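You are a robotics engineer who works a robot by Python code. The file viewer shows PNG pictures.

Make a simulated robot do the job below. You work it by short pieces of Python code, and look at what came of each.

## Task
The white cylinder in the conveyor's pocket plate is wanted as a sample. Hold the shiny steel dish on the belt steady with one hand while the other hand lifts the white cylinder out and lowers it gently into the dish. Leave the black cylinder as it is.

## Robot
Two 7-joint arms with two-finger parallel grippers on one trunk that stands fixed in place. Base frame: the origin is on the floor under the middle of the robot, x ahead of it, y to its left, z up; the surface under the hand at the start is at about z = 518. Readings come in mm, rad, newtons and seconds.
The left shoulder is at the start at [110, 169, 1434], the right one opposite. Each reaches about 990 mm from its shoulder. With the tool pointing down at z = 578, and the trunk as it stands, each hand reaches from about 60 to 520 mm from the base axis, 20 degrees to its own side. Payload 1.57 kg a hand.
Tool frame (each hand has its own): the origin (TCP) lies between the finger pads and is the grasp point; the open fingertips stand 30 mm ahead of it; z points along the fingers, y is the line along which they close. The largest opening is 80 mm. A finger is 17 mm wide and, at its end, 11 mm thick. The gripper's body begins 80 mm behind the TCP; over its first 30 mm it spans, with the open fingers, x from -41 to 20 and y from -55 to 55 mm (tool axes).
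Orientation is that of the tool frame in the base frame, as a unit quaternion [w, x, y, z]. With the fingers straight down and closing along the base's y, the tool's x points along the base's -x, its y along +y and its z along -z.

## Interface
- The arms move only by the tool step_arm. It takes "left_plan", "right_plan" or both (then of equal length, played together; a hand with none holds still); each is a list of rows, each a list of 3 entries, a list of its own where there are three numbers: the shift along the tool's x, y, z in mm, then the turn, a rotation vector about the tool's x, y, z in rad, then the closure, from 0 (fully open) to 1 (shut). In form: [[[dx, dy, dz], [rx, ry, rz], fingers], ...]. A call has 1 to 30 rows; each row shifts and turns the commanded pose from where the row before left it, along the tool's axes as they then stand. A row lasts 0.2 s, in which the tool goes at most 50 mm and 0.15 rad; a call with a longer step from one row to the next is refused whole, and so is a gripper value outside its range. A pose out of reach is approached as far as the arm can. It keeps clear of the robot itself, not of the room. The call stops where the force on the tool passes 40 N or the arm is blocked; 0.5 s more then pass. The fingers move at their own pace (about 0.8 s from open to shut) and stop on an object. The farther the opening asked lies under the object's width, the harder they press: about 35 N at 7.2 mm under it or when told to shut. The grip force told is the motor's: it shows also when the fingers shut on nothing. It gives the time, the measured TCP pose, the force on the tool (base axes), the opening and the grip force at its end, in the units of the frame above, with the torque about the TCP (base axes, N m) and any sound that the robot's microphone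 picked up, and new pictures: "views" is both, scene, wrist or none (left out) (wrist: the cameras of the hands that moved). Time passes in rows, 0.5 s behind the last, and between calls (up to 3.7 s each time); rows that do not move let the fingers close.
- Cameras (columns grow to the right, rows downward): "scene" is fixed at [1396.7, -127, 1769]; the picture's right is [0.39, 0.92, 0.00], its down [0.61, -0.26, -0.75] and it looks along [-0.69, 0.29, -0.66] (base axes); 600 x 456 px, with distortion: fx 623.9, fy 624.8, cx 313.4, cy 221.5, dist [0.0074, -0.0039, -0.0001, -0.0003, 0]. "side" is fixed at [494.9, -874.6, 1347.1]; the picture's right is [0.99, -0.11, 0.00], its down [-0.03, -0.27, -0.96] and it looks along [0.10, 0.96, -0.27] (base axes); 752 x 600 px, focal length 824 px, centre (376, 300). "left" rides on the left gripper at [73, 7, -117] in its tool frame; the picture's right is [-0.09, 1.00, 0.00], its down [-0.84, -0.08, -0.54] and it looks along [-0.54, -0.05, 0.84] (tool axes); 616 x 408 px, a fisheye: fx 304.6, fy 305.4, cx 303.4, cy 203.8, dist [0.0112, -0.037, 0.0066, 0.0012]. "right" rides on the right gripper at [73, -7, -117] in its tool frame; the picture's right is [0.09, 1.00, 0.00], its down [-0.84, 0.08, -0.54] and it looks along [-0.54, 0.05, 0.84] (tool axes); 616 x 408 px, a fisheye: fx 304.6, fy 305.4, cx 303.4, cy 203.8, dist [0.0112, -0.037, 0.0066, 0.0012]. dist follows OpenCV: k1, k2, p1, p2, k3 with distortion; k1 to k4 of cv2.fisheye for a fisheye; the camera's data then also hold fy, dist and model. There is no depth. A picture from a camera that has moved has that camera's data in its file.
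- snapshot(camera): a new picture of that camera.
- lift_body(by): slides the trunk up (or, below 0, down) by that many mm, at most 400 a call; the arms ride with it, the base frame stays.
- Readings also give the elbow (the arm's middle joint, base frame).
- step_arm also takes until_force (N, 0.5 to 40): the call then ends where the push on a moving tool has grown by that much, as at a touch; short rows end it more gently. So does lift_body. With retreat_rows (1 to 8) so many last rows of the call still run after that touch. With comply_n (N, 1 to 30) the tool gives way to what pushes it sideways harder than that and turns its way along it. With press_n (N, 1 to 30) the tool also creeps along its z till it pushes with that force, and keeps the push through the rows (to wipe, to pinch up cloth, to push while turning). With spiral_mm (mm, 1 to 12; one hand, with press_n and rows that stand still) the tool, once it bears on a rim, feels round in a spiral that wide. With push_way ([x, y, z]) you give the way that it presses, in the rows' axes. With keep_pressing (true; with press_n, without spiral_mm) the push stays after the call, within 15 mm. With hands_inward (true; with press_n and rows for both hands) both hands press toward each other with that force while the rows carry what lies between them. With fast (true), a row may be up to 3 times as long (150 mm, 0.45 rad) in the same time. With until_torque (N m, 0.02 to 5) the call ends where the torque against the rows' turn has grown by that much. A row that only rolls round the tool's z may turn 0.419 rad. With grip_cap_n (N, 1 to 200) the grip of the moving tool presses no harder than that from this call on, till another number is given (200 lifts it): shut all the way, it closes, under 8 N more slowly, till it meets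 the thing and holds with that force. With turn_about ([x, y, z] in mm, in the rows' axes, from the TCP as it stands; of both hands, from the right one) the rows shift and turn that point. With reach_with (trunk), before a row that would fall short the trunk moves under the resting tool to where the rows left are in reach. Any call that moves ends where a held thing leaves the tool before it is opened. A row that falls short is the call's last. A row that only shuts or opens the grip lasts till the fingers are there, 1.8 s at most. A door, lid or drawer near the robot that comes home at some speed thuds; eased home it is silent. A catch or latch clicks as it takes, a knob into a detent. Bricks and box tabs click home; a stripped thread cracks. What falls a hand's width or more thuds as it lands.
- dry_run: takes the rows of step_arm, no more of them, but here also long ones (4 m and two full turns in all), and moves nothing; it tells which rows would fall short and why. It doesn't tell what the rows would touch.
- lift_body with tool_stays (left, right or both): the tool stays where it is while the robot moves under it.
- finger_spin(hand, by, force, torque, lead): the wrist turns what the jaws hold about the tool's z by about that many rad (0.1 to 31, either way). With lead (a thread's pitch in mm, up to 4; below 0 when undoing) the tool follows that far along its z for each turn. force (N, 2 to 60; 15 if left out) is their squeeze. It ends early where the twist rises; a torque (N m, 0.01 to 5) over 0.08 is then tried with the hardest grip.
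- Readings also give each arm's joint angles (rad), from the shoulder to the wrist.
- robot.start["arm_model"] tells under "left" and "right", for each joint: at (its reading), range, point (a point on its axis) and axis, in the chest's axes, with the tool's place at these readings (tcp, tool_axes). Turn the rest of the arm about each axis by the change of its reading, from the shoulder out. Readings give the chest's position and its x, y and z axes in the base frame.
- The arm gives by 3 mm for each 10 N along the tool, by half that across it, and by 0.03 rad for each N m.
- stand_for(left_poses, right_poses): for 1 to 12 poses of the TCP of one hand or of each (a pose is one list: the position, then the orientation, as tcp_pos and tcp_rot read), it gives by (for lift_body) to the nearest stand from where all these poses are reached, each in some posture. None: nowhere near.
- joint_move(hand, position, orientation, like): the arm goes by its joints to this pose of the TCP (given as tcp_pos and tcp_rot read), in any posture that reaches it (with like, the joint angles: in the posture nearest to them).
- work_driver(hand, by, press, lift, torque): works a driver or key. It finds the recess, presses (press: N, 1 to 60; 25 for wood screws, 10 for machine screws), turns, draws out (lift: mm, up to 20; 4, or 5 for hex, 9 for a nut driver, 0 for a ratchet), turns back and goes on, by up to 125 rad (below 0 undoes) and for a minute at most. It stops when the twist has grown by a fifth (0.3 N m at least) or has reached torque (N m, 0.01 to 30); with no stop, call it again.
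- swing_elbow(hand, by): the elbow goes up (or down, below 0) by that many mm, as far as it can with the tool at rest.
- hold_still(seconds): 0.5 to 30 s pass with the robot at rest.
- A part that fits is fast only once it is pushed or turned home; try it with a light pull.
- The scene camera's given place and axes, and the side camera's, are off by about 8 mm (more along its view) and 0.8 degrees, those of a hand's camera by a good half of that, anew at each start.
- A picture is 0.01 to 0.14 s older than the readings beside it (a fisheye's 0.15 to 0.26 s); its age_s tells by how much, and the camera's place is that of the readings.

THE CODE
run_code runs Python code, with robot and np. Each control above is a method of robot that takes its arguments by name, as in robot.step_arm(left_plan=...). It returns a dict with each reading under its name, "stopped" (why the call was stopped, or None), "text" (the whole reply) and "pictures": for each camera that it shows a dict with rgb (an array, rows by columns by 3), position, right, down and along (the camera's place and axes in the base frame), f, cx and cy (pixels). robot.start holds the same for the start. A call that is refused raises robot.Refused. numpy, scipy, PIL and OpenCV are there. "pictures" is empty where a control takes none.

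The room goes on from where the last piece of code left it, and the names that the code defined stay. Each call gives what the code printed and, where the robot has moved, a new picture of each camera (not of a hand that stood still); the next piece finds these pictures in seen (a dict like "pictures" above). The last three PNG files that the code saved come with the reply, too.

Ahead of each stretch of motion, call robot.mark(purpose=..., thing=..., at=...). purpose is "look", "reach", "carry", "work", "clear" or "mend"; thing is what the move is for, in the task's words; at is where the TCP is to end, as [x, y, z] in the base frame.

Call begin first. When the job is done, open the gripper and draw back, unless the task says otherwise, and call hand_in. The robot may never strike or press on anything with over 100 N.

Request:
begin()

```text
The code runs in /workdir/runs/start0.
t: 0.0
left_tcp_pos: [655.0, 168.6, 1175.5]
left_tcp_rot: [-0.001, 0.0, 1.0, 0.0]
left_wrist_force: [-0.5, -0.6, -0.4]
left_wrist_torque: [-0.01, -0.03, -0.01]
left_finger_gap: 80.0
left_finger_force: 0.2
left_joint angles: [0.836, 0.644, -0.517, 0.086, 0.353, -0.691, 0.344]
left_elbow: [472.7, 236.7, 1396.6]
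right_tcp_pos: [706.3, -104.5, 1088.9]
right_tcp_rot: [0.0, 0.001, 1.0, 0.0]
right_wrist_force: [0.7, 1.2, -1.2]
right_wrist_torque: [0.04, 0.01, 0.02]
right_finger_gap: 79.9
right_finger_force: 0.1
right_joint angles: [0.396, 0.599, -0.337, 0.012, 0.143, -0.599, 0.297]
right_elbow: [514.5, -162.0, 1348.9]
trunk travel left (down, up): [-748.0, 142.0]
chest position: [4.9, 0.5, 1348.9]
chest axes: [[1.0, 0.0, -0.0036], [0.0, 1.0, -0.0003], [0.0036, 0.0003, 1.0]]
at 0 s; pictures: scene, right, left, side
```

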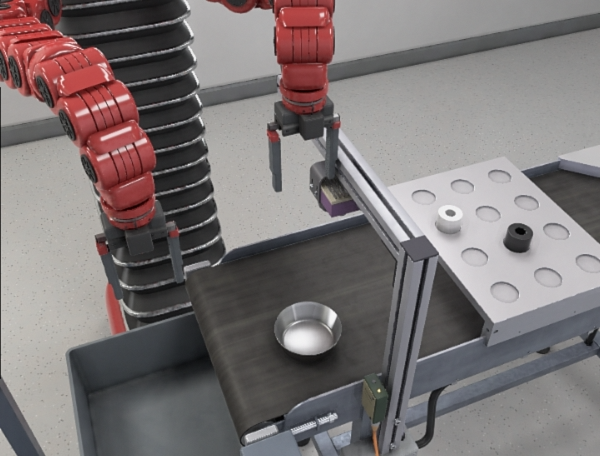

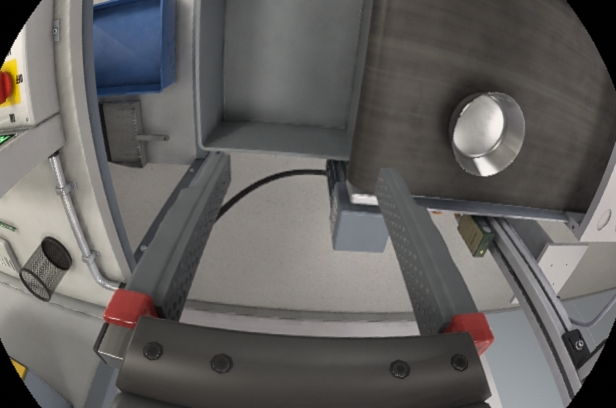

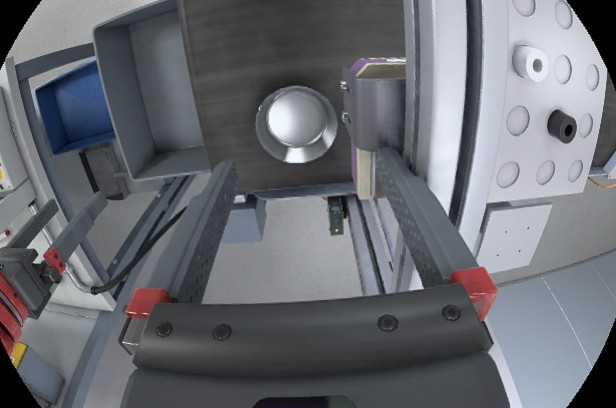

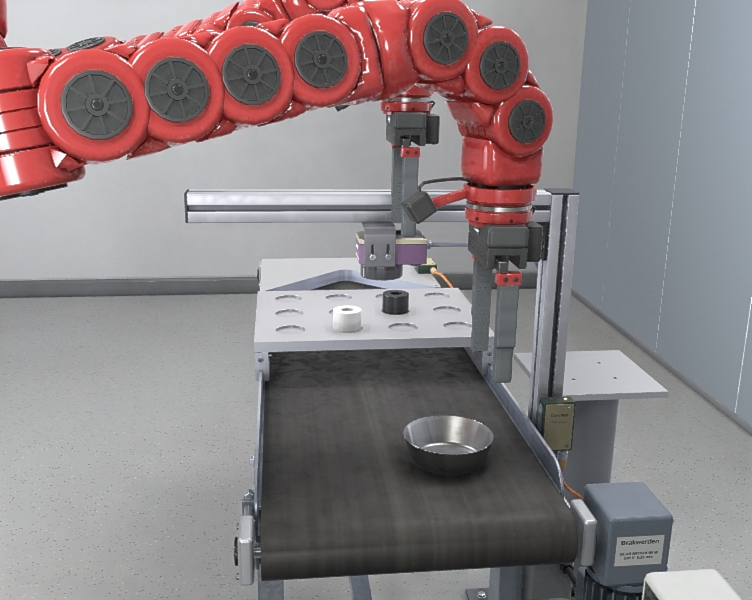

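```python
import numpy as np, cv2
from PIL import Image
S=robot.start
for k,v in S.items():
    if k!='pictures': print(k, v)
for c,p in S['pictures'].items():
    print(c,{k:(v if k!='rgb' else v.shape) for k,v in p.items()})
def crop(p,box,s,name):
    im=Image.fromarray(p['rgb']).crop(box); im=im.resize((im.width*s,im.height*s),Image.BICUBIC); im.save(name)
crop(S['pictures']['scene'],(240,100,600,400),3,'a.png')
crop(S['pictures']['side'],(230,170,620,520),3,'b.png')
crop(S['pictures']['left'],(230,0,616,260),3,'c.png')
```

```text
stopped None
text t: 0.0
left_tcp_pos: [655.0, 168.6, 1175.5]
left_tcp_rot: [-0.001, 0.0, 1.0, 0.0]
left_wrist_force: [-0.5, -0.6, -0.4]
left_wrist_torque: [-0.01, -0.03, -0.01]
left_finger_gap: 80.0
left_finger_force: 0.2
left_joint angles: [0.836, 0.644, -0.517, 0.086, 0.353, -0.691, 0.344]
left_elbow: [472.7, 236.7, 1396.6]
right_tcp_pos: [706.3, -104.5, 1088.9]
right_tcp_rot: [0.0, 0.001, 1.0, 0.0]
right_wrist_force: [0.7, 1.2, -1.2]
right_wrist_torque: [0.04, 0.01, 0.02]
right_finger_gap: 79.9
right_finger_force: 0.1
right_joint angles: [0.396, 0.599, -0.337, 0.012, 0.143, -0.599, 0.297]
right_elbow: [514.5, -162.0, 1348.9]
trunk travel left (down, up): [-748.0, 142.0]
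chest position: [4.9, 0.5, 1348.9]
chest axes: [[1.0, 0.0, -0.0036], [0.0, 1.0, -0.0003], [0.0036, 0.0003, 1.0]]
t 0.0
left_tcp_pos [655.0, 168.6, 1175.5]
left_tcp_rot [-0.001, 0.0, 1.0, 0.0]
left_wrist_force [-0.5, -0.6, -0.4]
left_wrist_torque [-0.01, -0.03, -0.01]
left_finger_gap 80.0
left_finger_force 0.2
left_joint angles [0.836, 0.644, -0.517, 0.086, 0.353, -0.691, 0.344]
left_elbow [472.7, 236.7, 1396.6]
right_tcp_pos [706.3, -104.5, 1088.9]
right_tcp_rot [0.0, 0.001, 1.0, 0.0]
right_wrist_force [0.7, 1.2, -1.2]
right_wrist_torque [0.04, 0.01, 0.02]
right_finger_gap 79.9
right_finger_force 0.1
right_joint angles [0.396, 0.599, -0.337, 0.012, 0.143, -0.599, 0.297]
right_elbow [514.5, -162.0, 1348.9]
trunk travel left (down, up) [-748.0, 142.0]
chest position [4.9, 0.5, 1348.9]
chest axes [[1.0, 0.0, -0.0036], [0.0, 1.0, -0.0003], [0.0036, 0.0003, 1.0]]
arm_model {'left': {'at': [0.83619, 0.64333, -0.51662, 0.08622, 0.35238, -0.69185, 0.34453], 'range': [[-2.46091, 2.46091], [-0.41888, 0.64577], [-0.62832, 0.62832], [-0.29671, 0.64577], [-2.86234, 2.86234], [-0.68068, 0.68068], [-3.00197, 3.00197]], 'point': [[104.9, 169.0, 86.0], [165.6, 235.7, -61.0], [254.1, 291.4, -22.8], [464.9, 233.6, 46.5], [512.1, 216.5, 74.7], [645.1, 168.9, 46.8], [645.4, 168.9, -13.2]], 'axis': [[-0.0036, -0.0003, 1.0], [2.2263, -2.0109, 0.0074], [-0.4781, -0.5225, 1.8704], [-0.6323, -3.7592, -1.2118], [-0.8209, 0.2956, -0.4887], [-1.0134, -2.8236, -0.0056], [-0.0062, 0.0002, 1.0]], 'slides': [False, False, False, False, False, False, False], 'tcp': [646.4, 168.8, -168.2], 'tool_axes': [[-1.0, 0.0001, -0.0062], [0.0001, 1.0, -0.0002], [0.0062, -0.0002, -1.0]]}, 'right': {'at': [0.39689, 0.59882, -0.3365, 0.01239, 0.14364, -0.59778, 0.2974], 'range': [[-2.46091, 2.46091], [-0.41888, 0.64577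], [-0.62832, 0.62832], [-0.29671, 0.64577], [-2.86234, 2.86234], [-0.68068, 0.68068], [-3.00197, 3.00197]], 'point': [[104.9, -169.8, 85.9], [184.8, -203.0, -67.4], [292.7, -227.6, -41.9], [509.0, -162.7, 3.3], [562.6, -146.4, 16.4], [696.1, -105.7, -39.5], [696.4, -105.6, -99.5]], 'axis': [[0.0036, 0.0003, -1.0], [-1.1596, -2.7668, -0.0049], [0.4199, -0.1725, -1.9478], [1.0305, -3.8241, 0.5609], [0.9316, 0.2843, 0.2264], [0.875, -2.8695, 0.0022], [0.0057, 0.001, -1.0]], 'slides': [False, False, False, False, False, False, False], 'tcp': [697.3, -105.5, -254.5], 'tool_axes': [[-1.0, 0.0013, -0.0057], [0.0013, 1.0, 0.001], [0.0057, 0.001, -1.0]]}}
scene {'position': array([1396.7, -127. , 1769. ]), 'right': array([0.3865, 0.9223, 0.    ]), 'down': array([ 0.6101, -0.2556, -0.75  ]), 'along': array([-0.6917,  0.2899, -0.6615]), 'f': 623.9, 'cx': 313.4, 'cy': 221.5, 'fy': 624.8, 'dist': array([ 0.0074, -0.0039, -0.0001, -0.0003,  0.    ]), 'model': 'radial', 'age_s': 0.024, 'rgb': (456, 600, 3)}
right {'position': array([ 631.7, -114.4, 1205.1]), 'right': array([-9.120e-02,  9.959e-01, -1.000e-04]), 'down': array([0.8374, 0.0766, 0.5413]), 'along': array([ 0.5391,  0.0493, -0.8408]), 'f': 304.6, 'cx': 303.4, 'cy': 203.8, 'fy': 305.4, 'dist': array([ 0.0112, -0.037 ,  0.0066,  0.0012]), 'model': 'fisheye', 'age_s': 0.162, 'rgb': (408, 616, 3)}
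left {'position': array([ 581.6,  176.6, 1293. ]), 'right': array([9.240e-02, 9.957e-01, 3.000e-04]), 'down': array([ 0.8378, -0.0779,  0.5403]), 'along': array([ 0.538 , -0.0497, -0.8414]), 'f': 304.6, 'cx': 303.4, 'cy': 203.8, 'fy': 305.4, 'dist': array([ 0.0112, -0.037 ,  0.0066,  0.0012]), 'model': 'fisheye', 'age_s': 0.256, 'rgb': (408, 616, 3)}
side {'position': array([ 494.9, -874.6, 1347.1]), 'right': array([ 0.9944, -0.1057,  0.    ]), 'down': array([-0.029 , -0.2727, -0.9617]), 'along': array([ 0.1017,  0.9563, -0.2743]), 'f': 824.2, 'cx': 376.0, 'cy': 300.0, 'age_s': 0.04, 'rgb': (600, 752, 3)}
at 0 s; pictures: a.png, b.png, c.png
```

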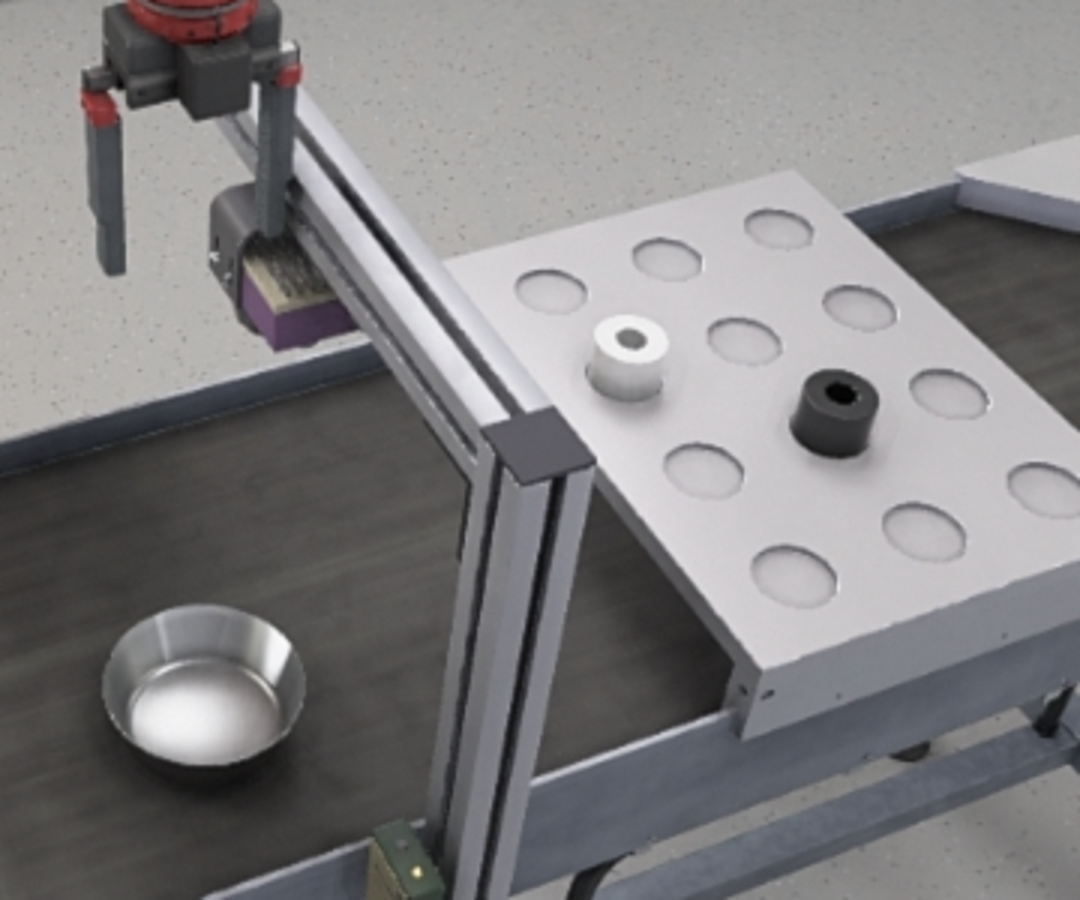

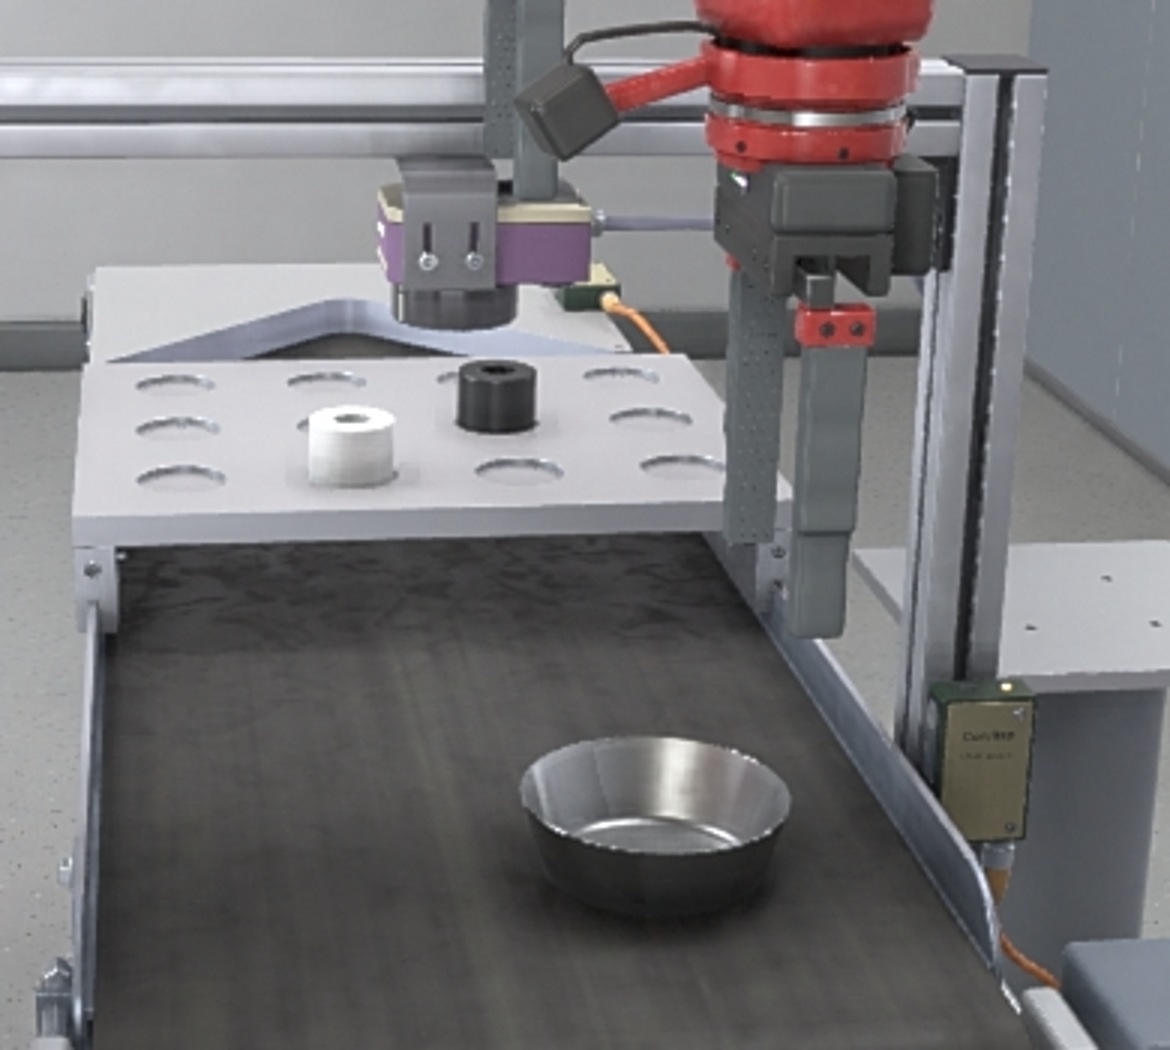

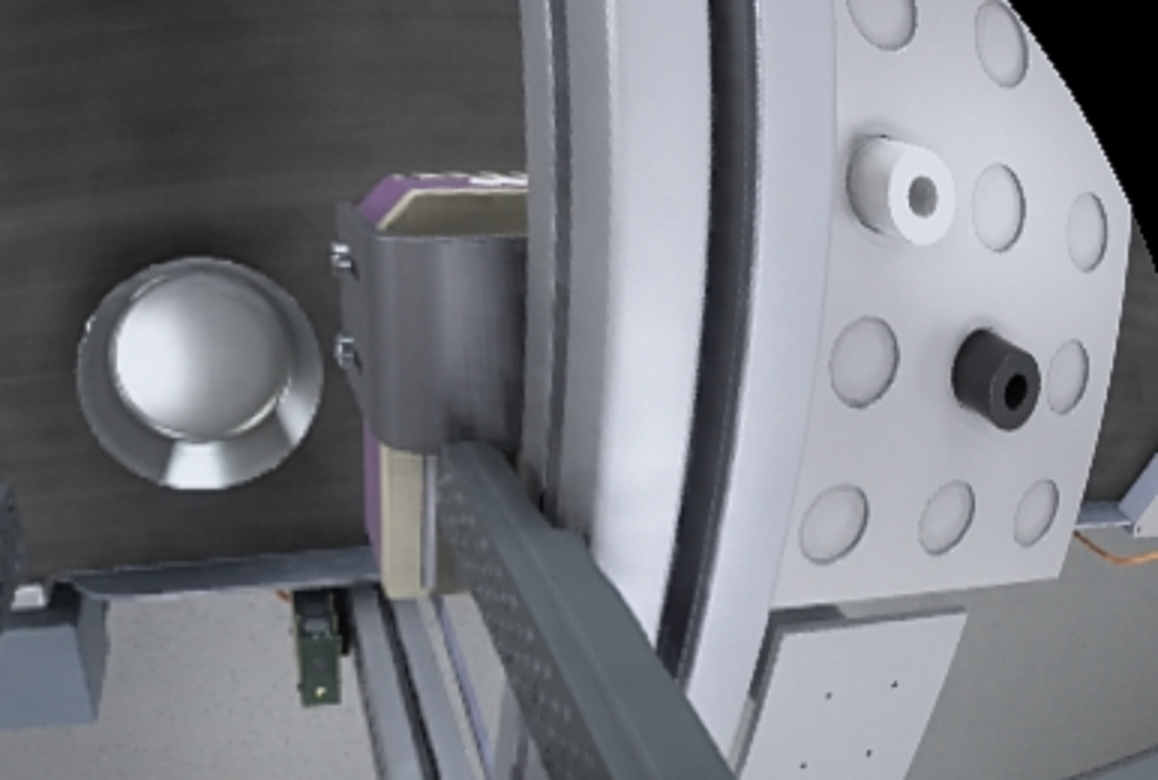

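```python
from scipy.spatial.transform import Rotation as Rot
from scipy.optimize import least_squares
def Kd(p):
    return np.array([[p['f'],0,p['cx']],[0,p.get('fy',p['f']),p['cy']],[0,0,1.]])
def Rc(p): return np.array([p['right'],p['down'],p['along']],float)
def ray(p,uv):
    pt=np.array([[uv]],float)
    if p.get('model')=='fisheye':
        x=(uv[0]-p['cx'])/p['f']; y=(uv[1]-p['cy'])/p['fy']; td=np.hypot(x,y); k=p['dist']; t=td
        for i in range(30):
            t-= (t*(1+k[0]*t**2+k[1]*t**4+k[2]*t**6+k[3]*t**8)-td)/(1+3*k[0]*t**2+5*k[1]*t**4+7*k[2]*t**6+9*k[3]*t**8)
        d=np.array([np.sin(t)*x/td,np.sin(t)*y/td,np.cos(t)])
    else:
        n=cv2.undistortPoints(pt,Kd(p),np.array(p.get('dist',np.zeros(5)),float))[0,0]
        d=np.array([n[0],n[1],1.]); d/=np.linalg.norm(d)
    return np.array(p['position'],float), Rc(p).T@d
def proj(p,X):
    X=np.atleast_2d(np.array(X,float)); c=(X-p['position'])@Rc(p).T
    if p.get('model')=='fisheye':
        r=np.hypot(c[:,0],c[:,1]); t=np.arctan2(r,c[:,2]); k=p['dist']
        td=t*(1+k[0]*t**2+k[1]*t**4+k[2]*t**6+k[3]*t**8)
        return np.stack([p['cx']+p['f']*td*c[:,0]/r,p['cy']+p['fy']*td*c[:,1]/r],1)
    u,_=cv2.projectPoints(c,np.zeros(3),np.zeros(3),Kd(p),np.array(p.get('dist',np.zeros(5)),float))
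    return u[:,0]
def tri(obs):
    A=np.zeros((3,3));b=np.zeros(3);rs=[]
    for p,uv in obs:
        o,d=ray(p,uv);M=np.eye(3)-np.outer(d,d);A+=M;b+=M@o;rs.append((o,M))
    X=np.linalg.solve(A,b)
    return X.round(1),[round(float(np.linalg.norm(M@(X-o))),1) for o,M in rs]
def onz(p,uv,z):
    o,d=ray(p,uv);return (o+d*(z-o[2])/d[2]).round(1)
P=S['pictures']; sc,sd,L,R=P['scene'],P['side'],P['left'],P['right']
A=lambda u,v:(240+(u+.5)/3-.5,100+(v+.5)/3-.5)
B=lambda u,v:(230+(u+.5)/3-.5,170+(v+.5)/3-.5)
C=lambda u,v:(230+(u+.5)/3-.5,(v+.5)/3-.5)
print('white top',tri([(sc,A(631,339)),(sd,B(351,418)),(L,C(922,196))]))
print('black top',tri([(sc,A(841,392)),(sd,B(498,370)),(L,C(1015,385))]))
print('pocket r3c1',tri([(sc,A(704,470)),(sd,B(519,470)),(L,C(864,361))]))
print('pocket r4c1',tri([(sc,A(794,575)),(sd,B(685,466)),(L,C(834,523))]))
print('pocket r1c1',tri([(sc,A(551,291)),(sd,B(181,476)),(L,C(882,10))]))
print('pocket r4c3',tri([(sc,A(1047,490)),(sd,B(621,374)),(L,C(1036,512))]))
print('dish rim c',tri([(sc,A(204,685)),(sd,B(655,794)),(L,C(201,373)),(R,(487,134))]))
print('post top',tri([(sc,A(540,444)),(sd,B(994,64))]))
print('plate corner',tri([(sc,A(761,670)),(sd,B(790,498))]))
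print('screw1',tri([(sc,A(214,257)),(sd,B(429,261)),(L,C(340,258))]))
print('screw2',tri([(sc,A(227,276)),(sd,B(475,260)),(L,C(344,351))]))
crop(sc,(180,0,400,240),4,'a.png')
crop(R,(330,40,616,330),4,'b.png')
crop(sd,(160,150,400,380),4,'c.png')
```

```text
white top (array([602. , 510. , 931.8]), [2.3, 11.9, 10.2])
black top (array([700. , 611.2, 929.9]), [3.2, 10.2, 7.9])
pocket r3c1 (array([701. , 509.5, 897.5]), [3.5, 11.3, 8.7])
pocket r4c1 (array([800.3, 509.9, 896.8]), [4.2, 10.3, 7.1])
pocket r1c1 (array([504.3, 509.4, 899. ]), [0.7, 14.3, 14.2])
pocket r4c3 (array([799.6, 709.6, 896. ]), [5.7, 13.3, 8.4])
dish rim c (array([714.4, 149.8, 856.5]), [2.2, 10.7, 6.5, 8.3])
post top (array([ 878.2,  249.6, 1174.2]), [2.6, 2.6])
plate corner (array([847.1, 458.4, 887.7]), [7.9, 7.9])
screw1 (array([ 611.3,  198.1, 1101.8]), [0.7, 7.1, 7.5])
screw2 (array([ 631.6,  197.7, 1102.7]), [0.9, 7.0, 7.4])
at 0 s; pictures: a.png, b.png, c.png
```

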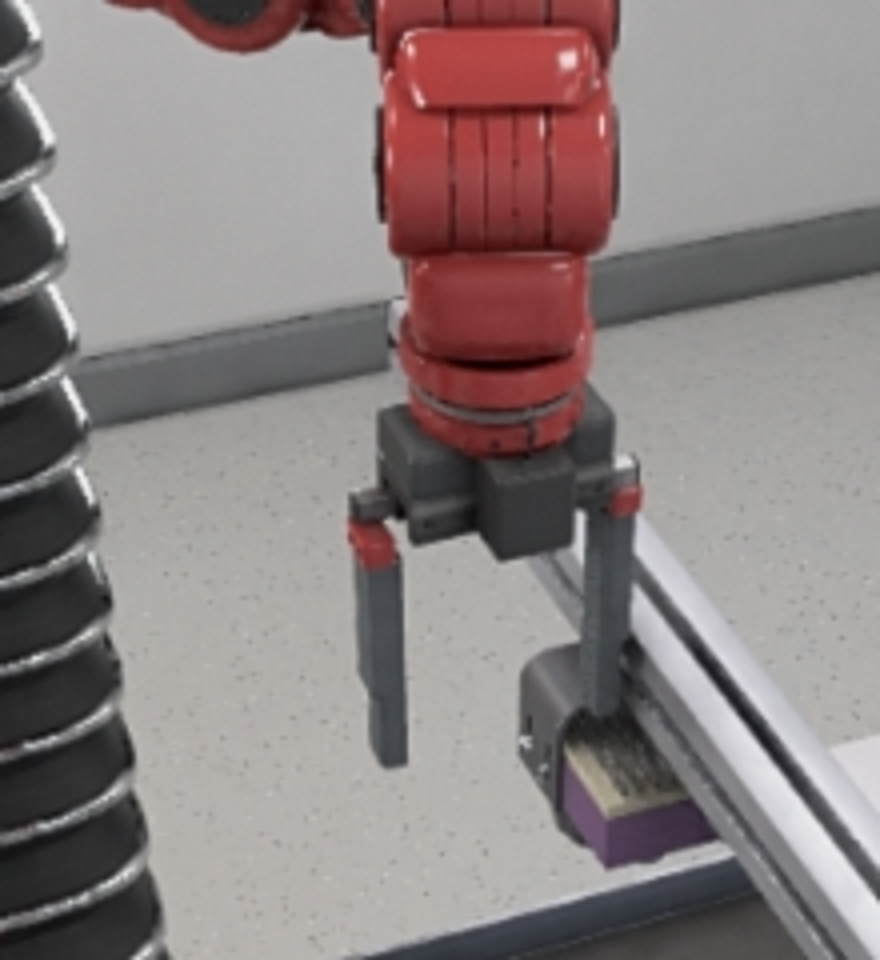

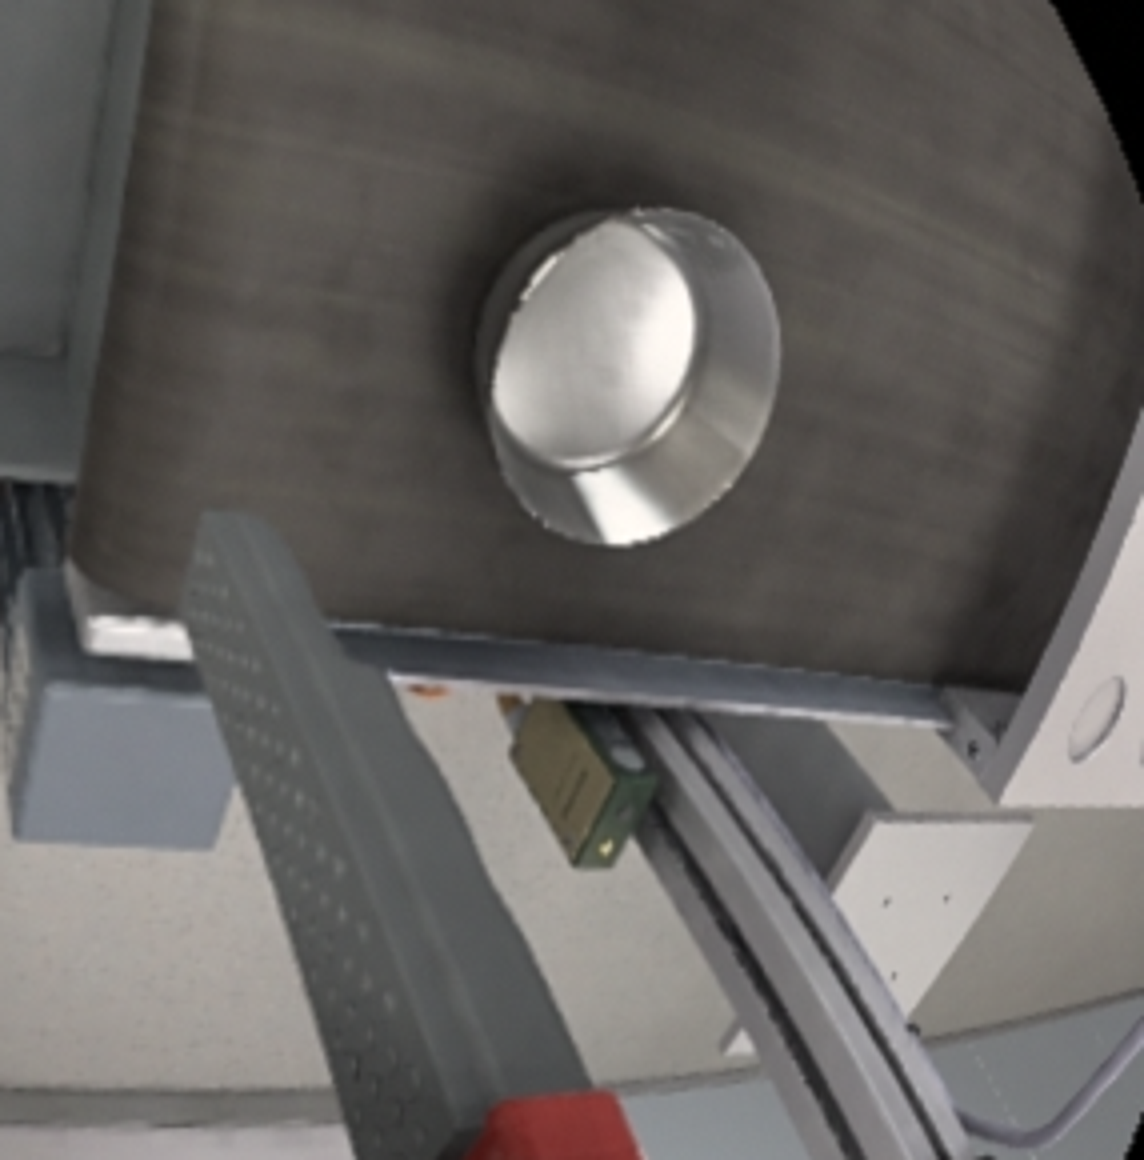

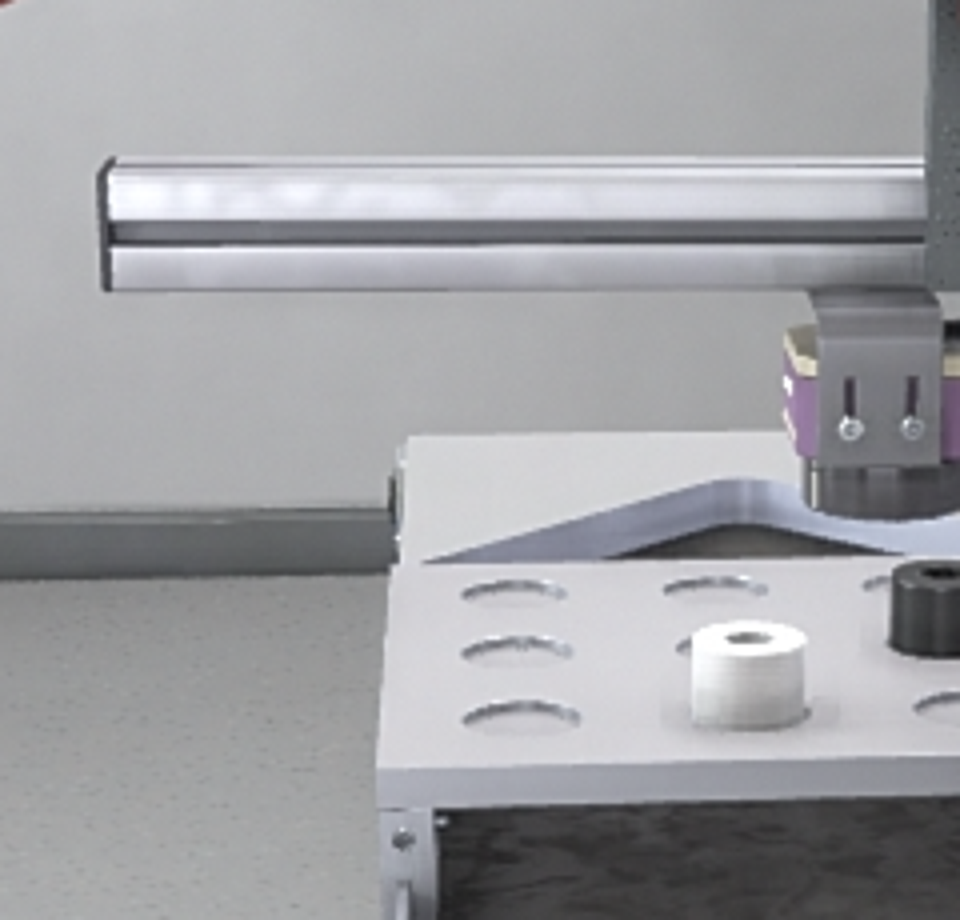

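```python
def snap(c):
    r=robot.snapshot(camera=c); return r['pictures'][c]
stack={c:[P[c]['rgb'].astype(float)] for c in P}
for i in range(4):
    for c in P: 
        p=snap(c); stack[c].append(p['rgb'].astype(float))
for c in P:
    print(c,np.abs(stack[c][0]-stack[c][-1]).mean())
AV={c:dict(P[c],rgb=np.mean(stack[c],0).astype(np.uint8)) for c in P}
from PIL import ImageDraw
def gcrop(p,box,s,name=None,marks=(),gam=1.0,step=10):
    a=(255*(p['rgb']/255.)**gam).astype(np.uint8)
    im=Image.fromarray(a).crop(box); im=im.resize((im.width*s,im.height*s),Image.BICUBIC)
    d=ImageDraw.Draw(im)
    for u in range((box[0]//step+1)*step,box[2],step):
        x=(u-box[0]+.5)*s; d.line([x,0,x,6],fill='yellow'); d.text((x-8,7),str(u),fill='yellow')
    for v in range((box[1]//step+1)*step,box[3],step):
        y=(v-box[1]+.5)*s; d.line([0,y,6,y],fill='yellow'); d.text((8,y-5),str(v),fill='yellow')
    for m in marks:
        x=(m[0]-box[0]+.5)*s;y=(m[1]-box[1]+.5)*s; d.ellipse([x-1.5,y-1.5,x+1.5,y+1.5],fill='lime')
    if name: im.save(name)
    return im
def tpose(r,h):
    q=r[h+'_tcp_rot']; return np.array(r[h+'_tcp_pos'],float),Rot.from_quat([q[1],q[2],q[3],q[0]]).as_matrix()
def tips(r,h):
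    p,Rm=tpose(r,h); g=r[h+'_finger_gap']/2
    return np.array([p+Rm@np.array([x,s*y,30]) for s in(-1,1) for y in (g,g+11) for x in(-8.5,8.5)])
T=np.vstack([tips(S,'left'),tips(S,'right')])
gcrop(AV['scene'],(90,150,350,320),5,'a.png',proj(sc,T))
gcrop(AV['side'],(370,200,540,400),6,'b.png',proj(sd,T))
i1=gcrop(AV['left'],(190,130,430,230),5,None,proj(L,T[:8]));i2=gcrop(AV['right'],(190,130,430,230),5,None,proj(R,T[8:]))
im=Image.new('RGB',(i1.width,i1.height*2));im.paste(i1,(0,0));im.paste(i2,(0,i1.height));im.save('c.png')
r=robot.dry_run(right_plan=[[[0,50,100],[0,0,0],0]]);print(r)
```

```text
scene 0.7988937621832358
right 3.4351325757575757
left 8.275826807995927
side 0.8423079196217494
{'stopped': None, 'text': 'every row is in reach', 'every row is in reach': '', 'pictures': {}}
at 0 s; pictures: scene, side, a.png, b.png, c.png
```

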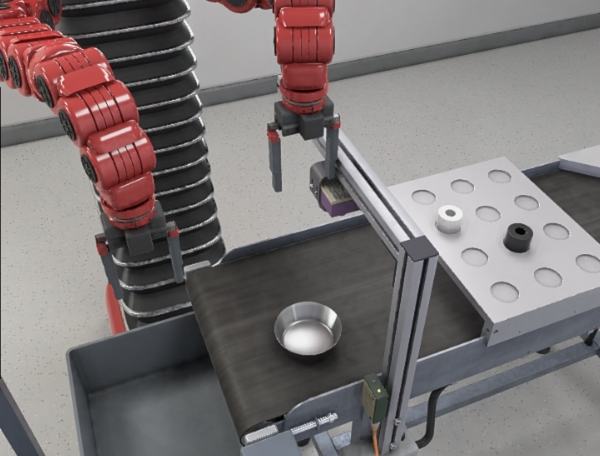

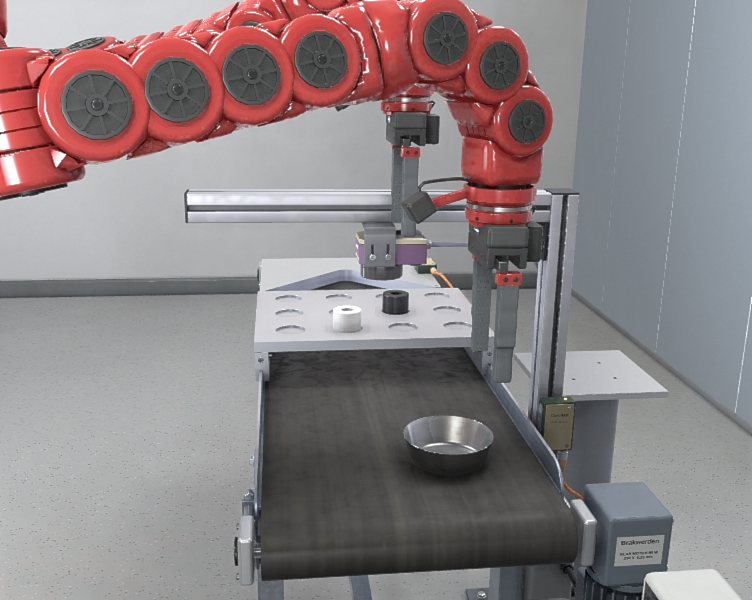

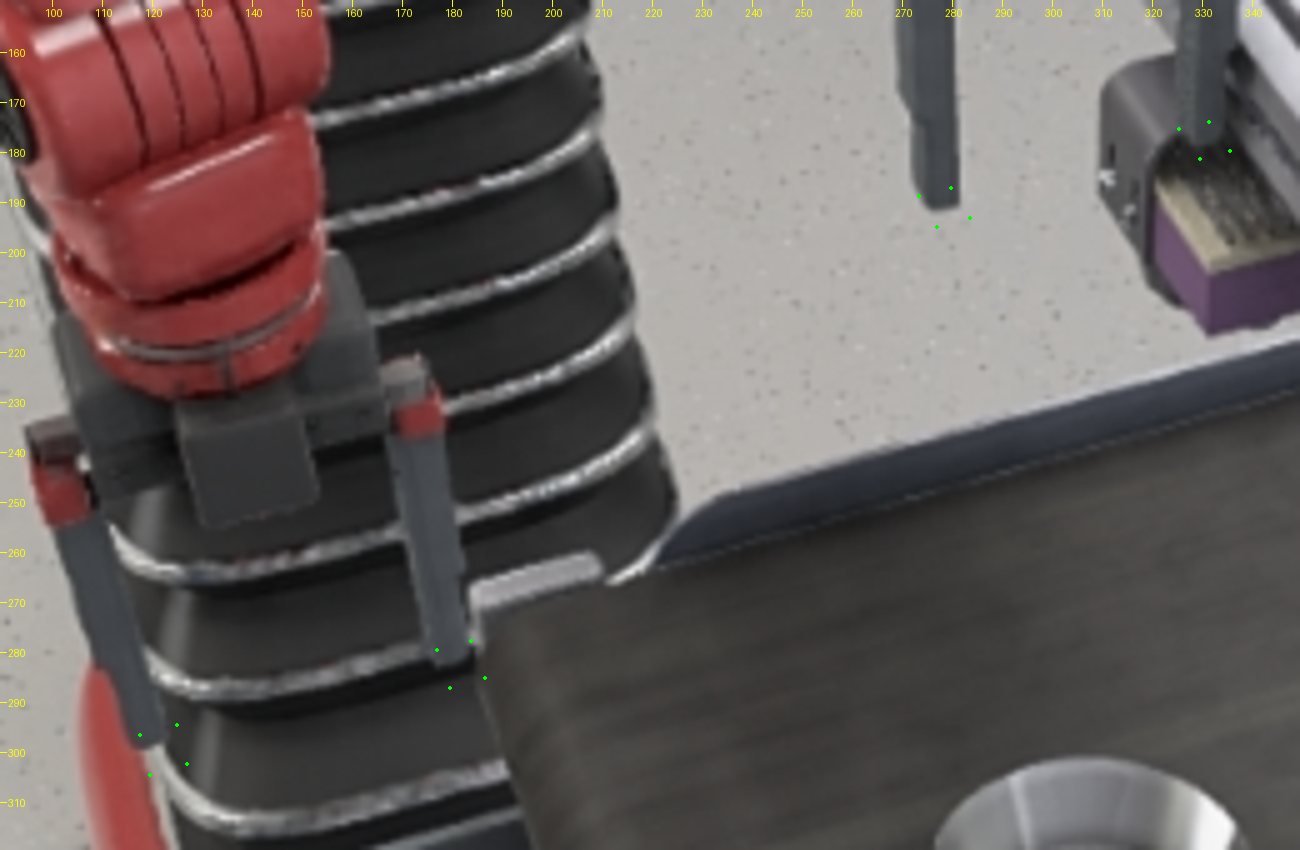

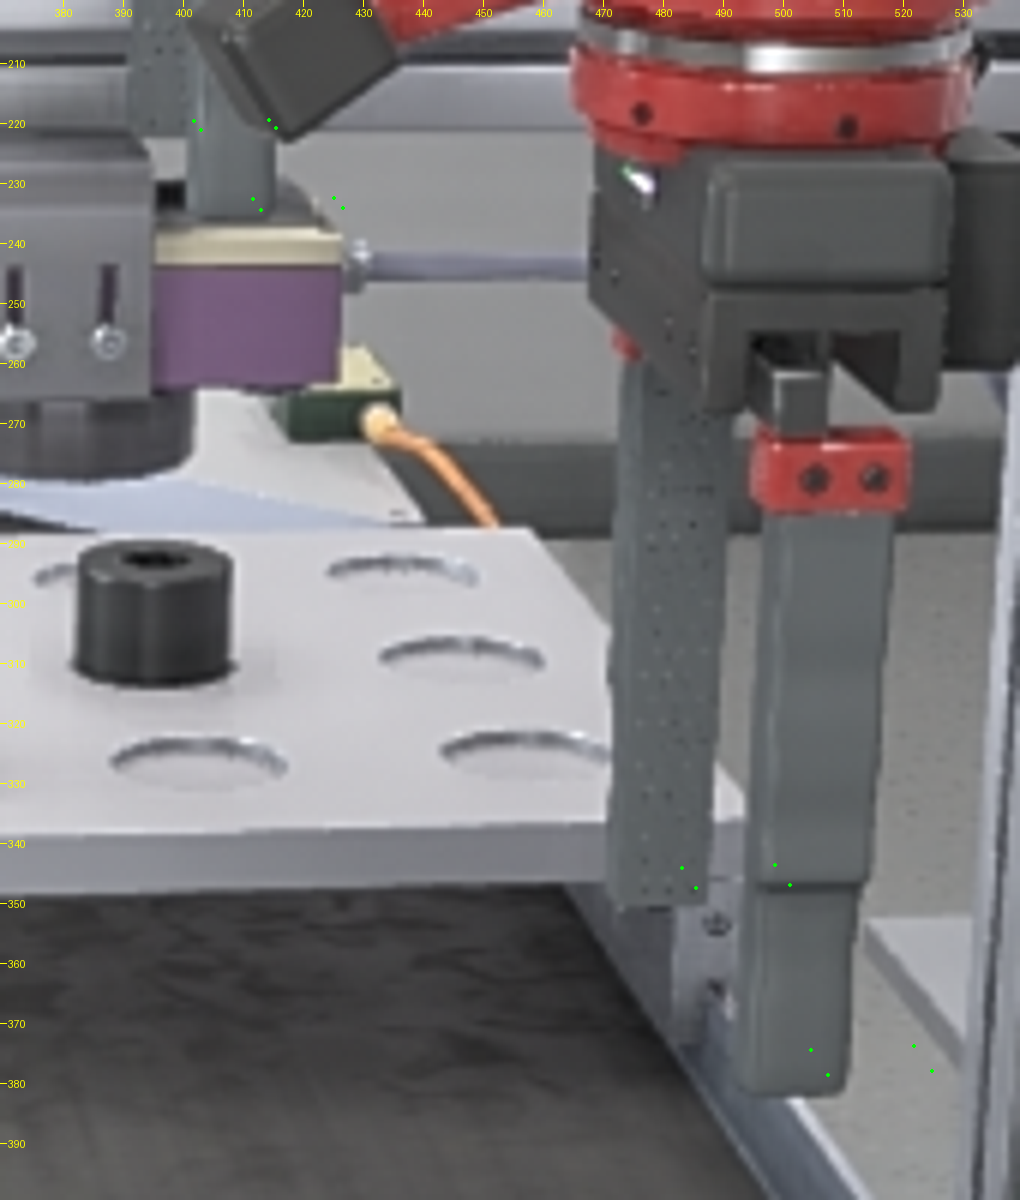

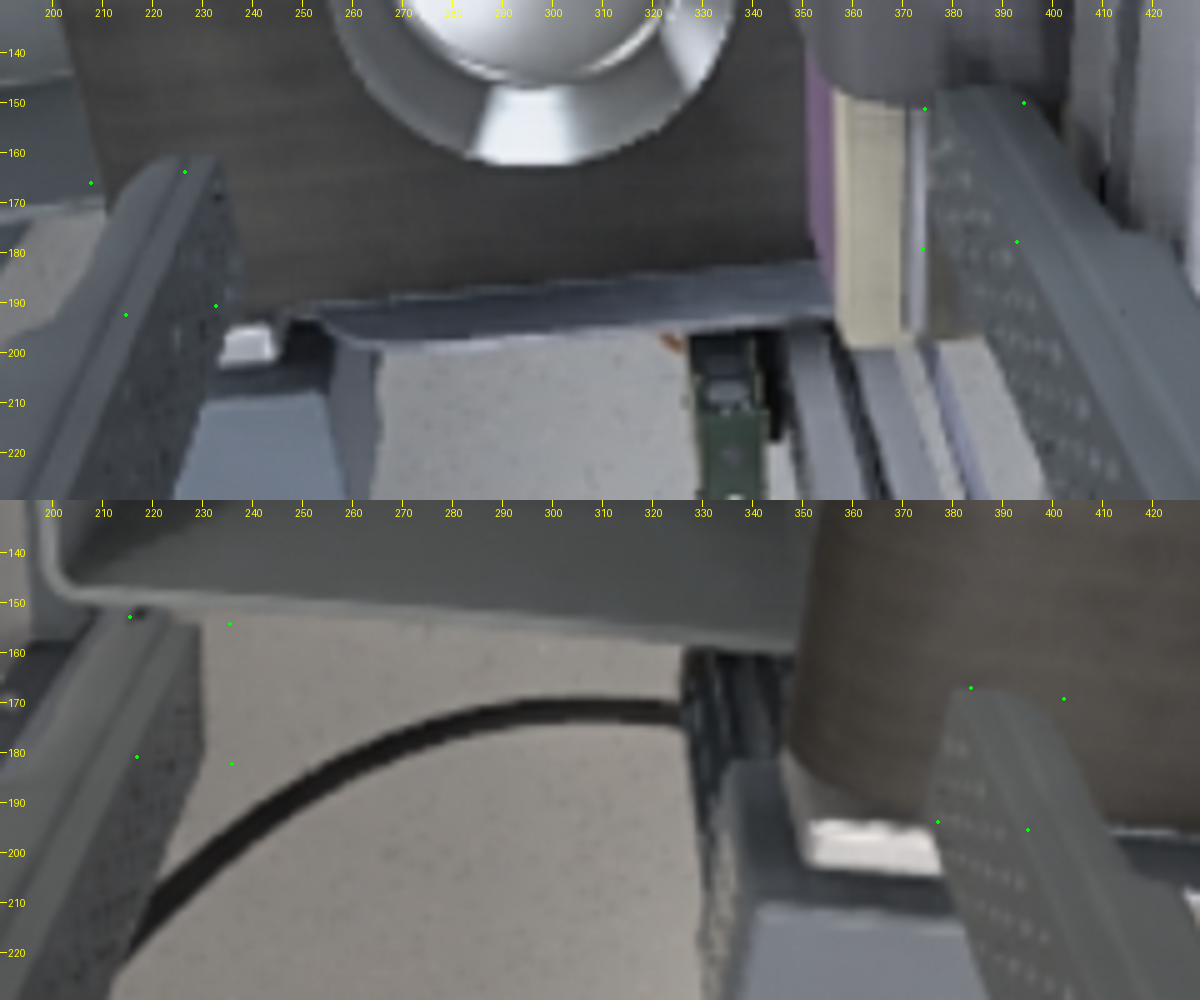

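```python
gcrop(AV['side'],(395,405,505,485),10,'a.png',gam=0.6)
gcrop(AV['scene'],(265,292,352,372),11,'b.png',gam=0.7)
i1=gcrop(AV['left'],(248,76,346,172),8,None,gam=.7);i2=gcrop(AV['right'],(438,85,536,181),8,None,gam=.7)
im=Image.new('RGB',(i1.width*2,i1.height));im.paste(i1,(0,0));im.paste(i2,(i1.width,0));im.save('c.png')
```

```text
at 0 s; pictures: a.png, b.png, c.png
```

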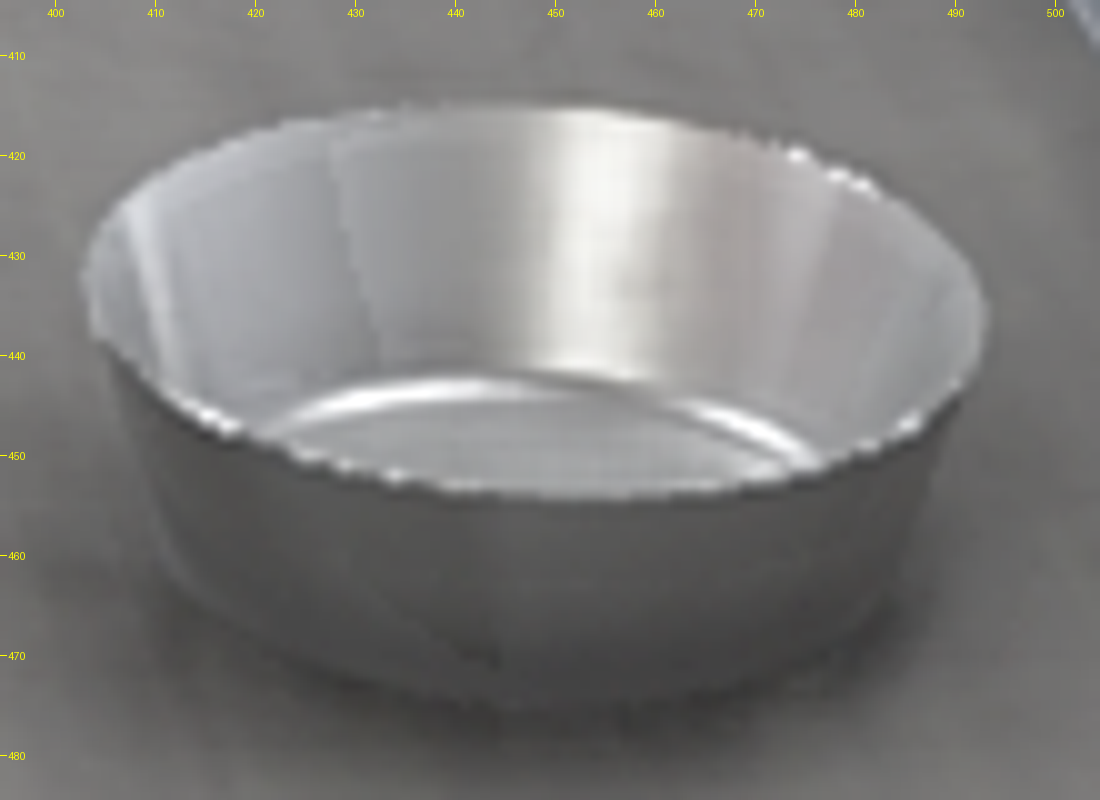

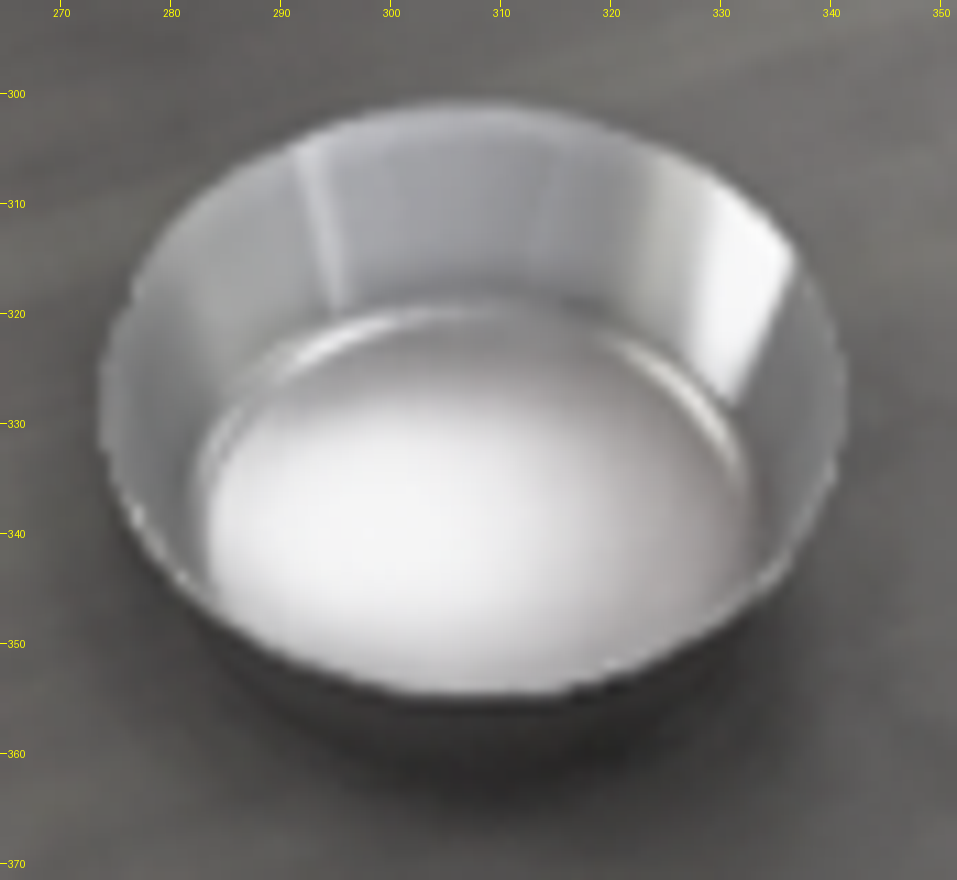

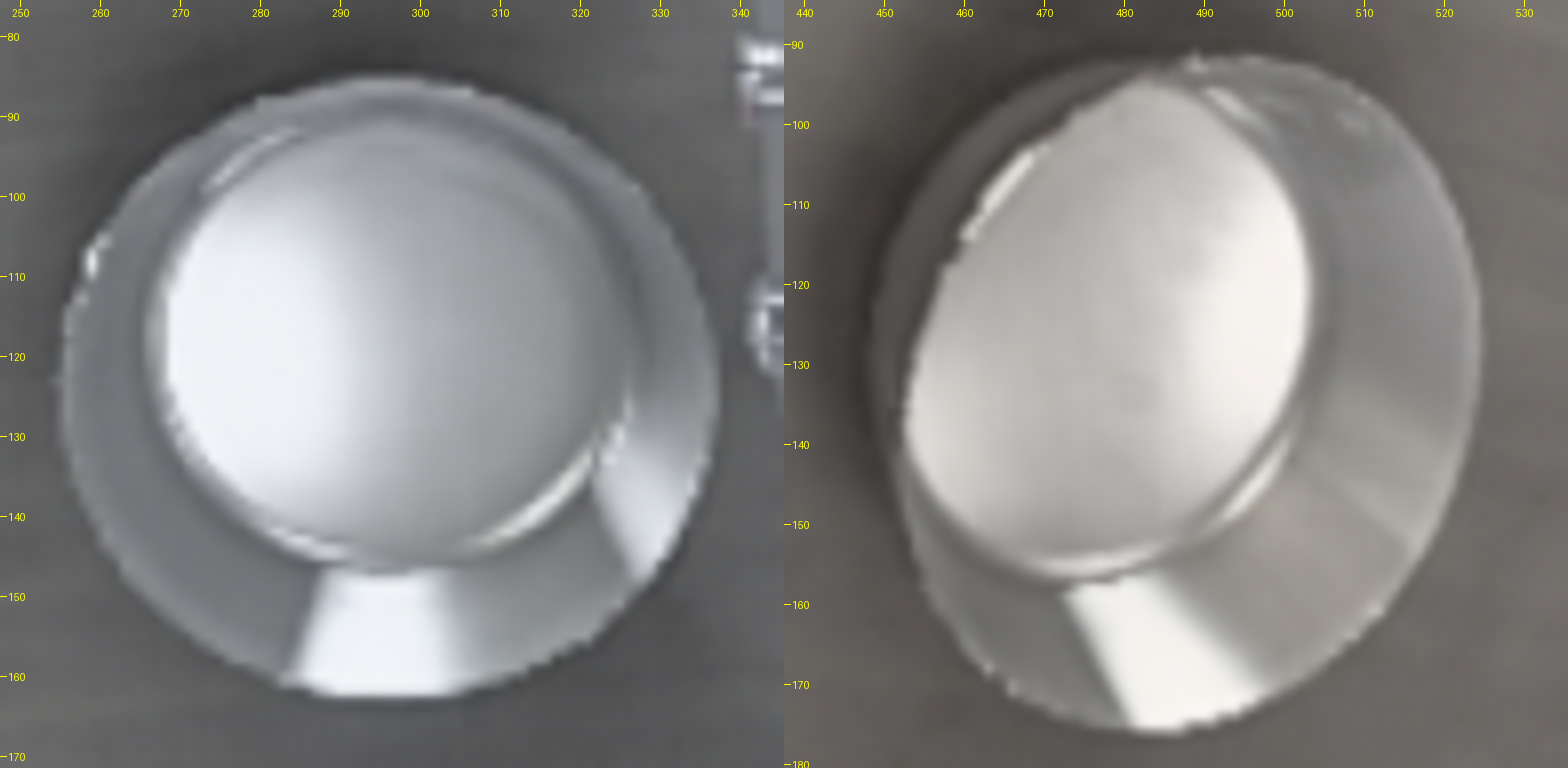

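```python
def tile(ims,cols,name):
    w=max(i.width for i in ims);h=max(i.height for i in ims);rows=(len(ims)+cols-1)//cols
    im=Image.new('RGB',(w*cols,h*rows))
    for k,i in enumerate(ims): im.paste(i,((k%cols)*w,(k//cols)*h))
    im.save(name)
tile([gcrop(AV['left'],(200,145,250,205),11,None,gam=.6),gcrop(AV['left'],(360,135,410,195),11,None,gam=.6),gcrop(AV['right'],(195,140,245,200),11,None,gam=.6),gcrop(AV['right'],(365,150,415,210),11,None,gam=.6)],2,'a.png')
gcrop(AV['scene'],(400,150,600,350),6,'b.png',gam=1.5)
gcrop(AV['left'],(470,0,616,215),6,'c.png',gam=1.3)
```

```text
at 0 s; pictures: a.png, b.png, c.png
```

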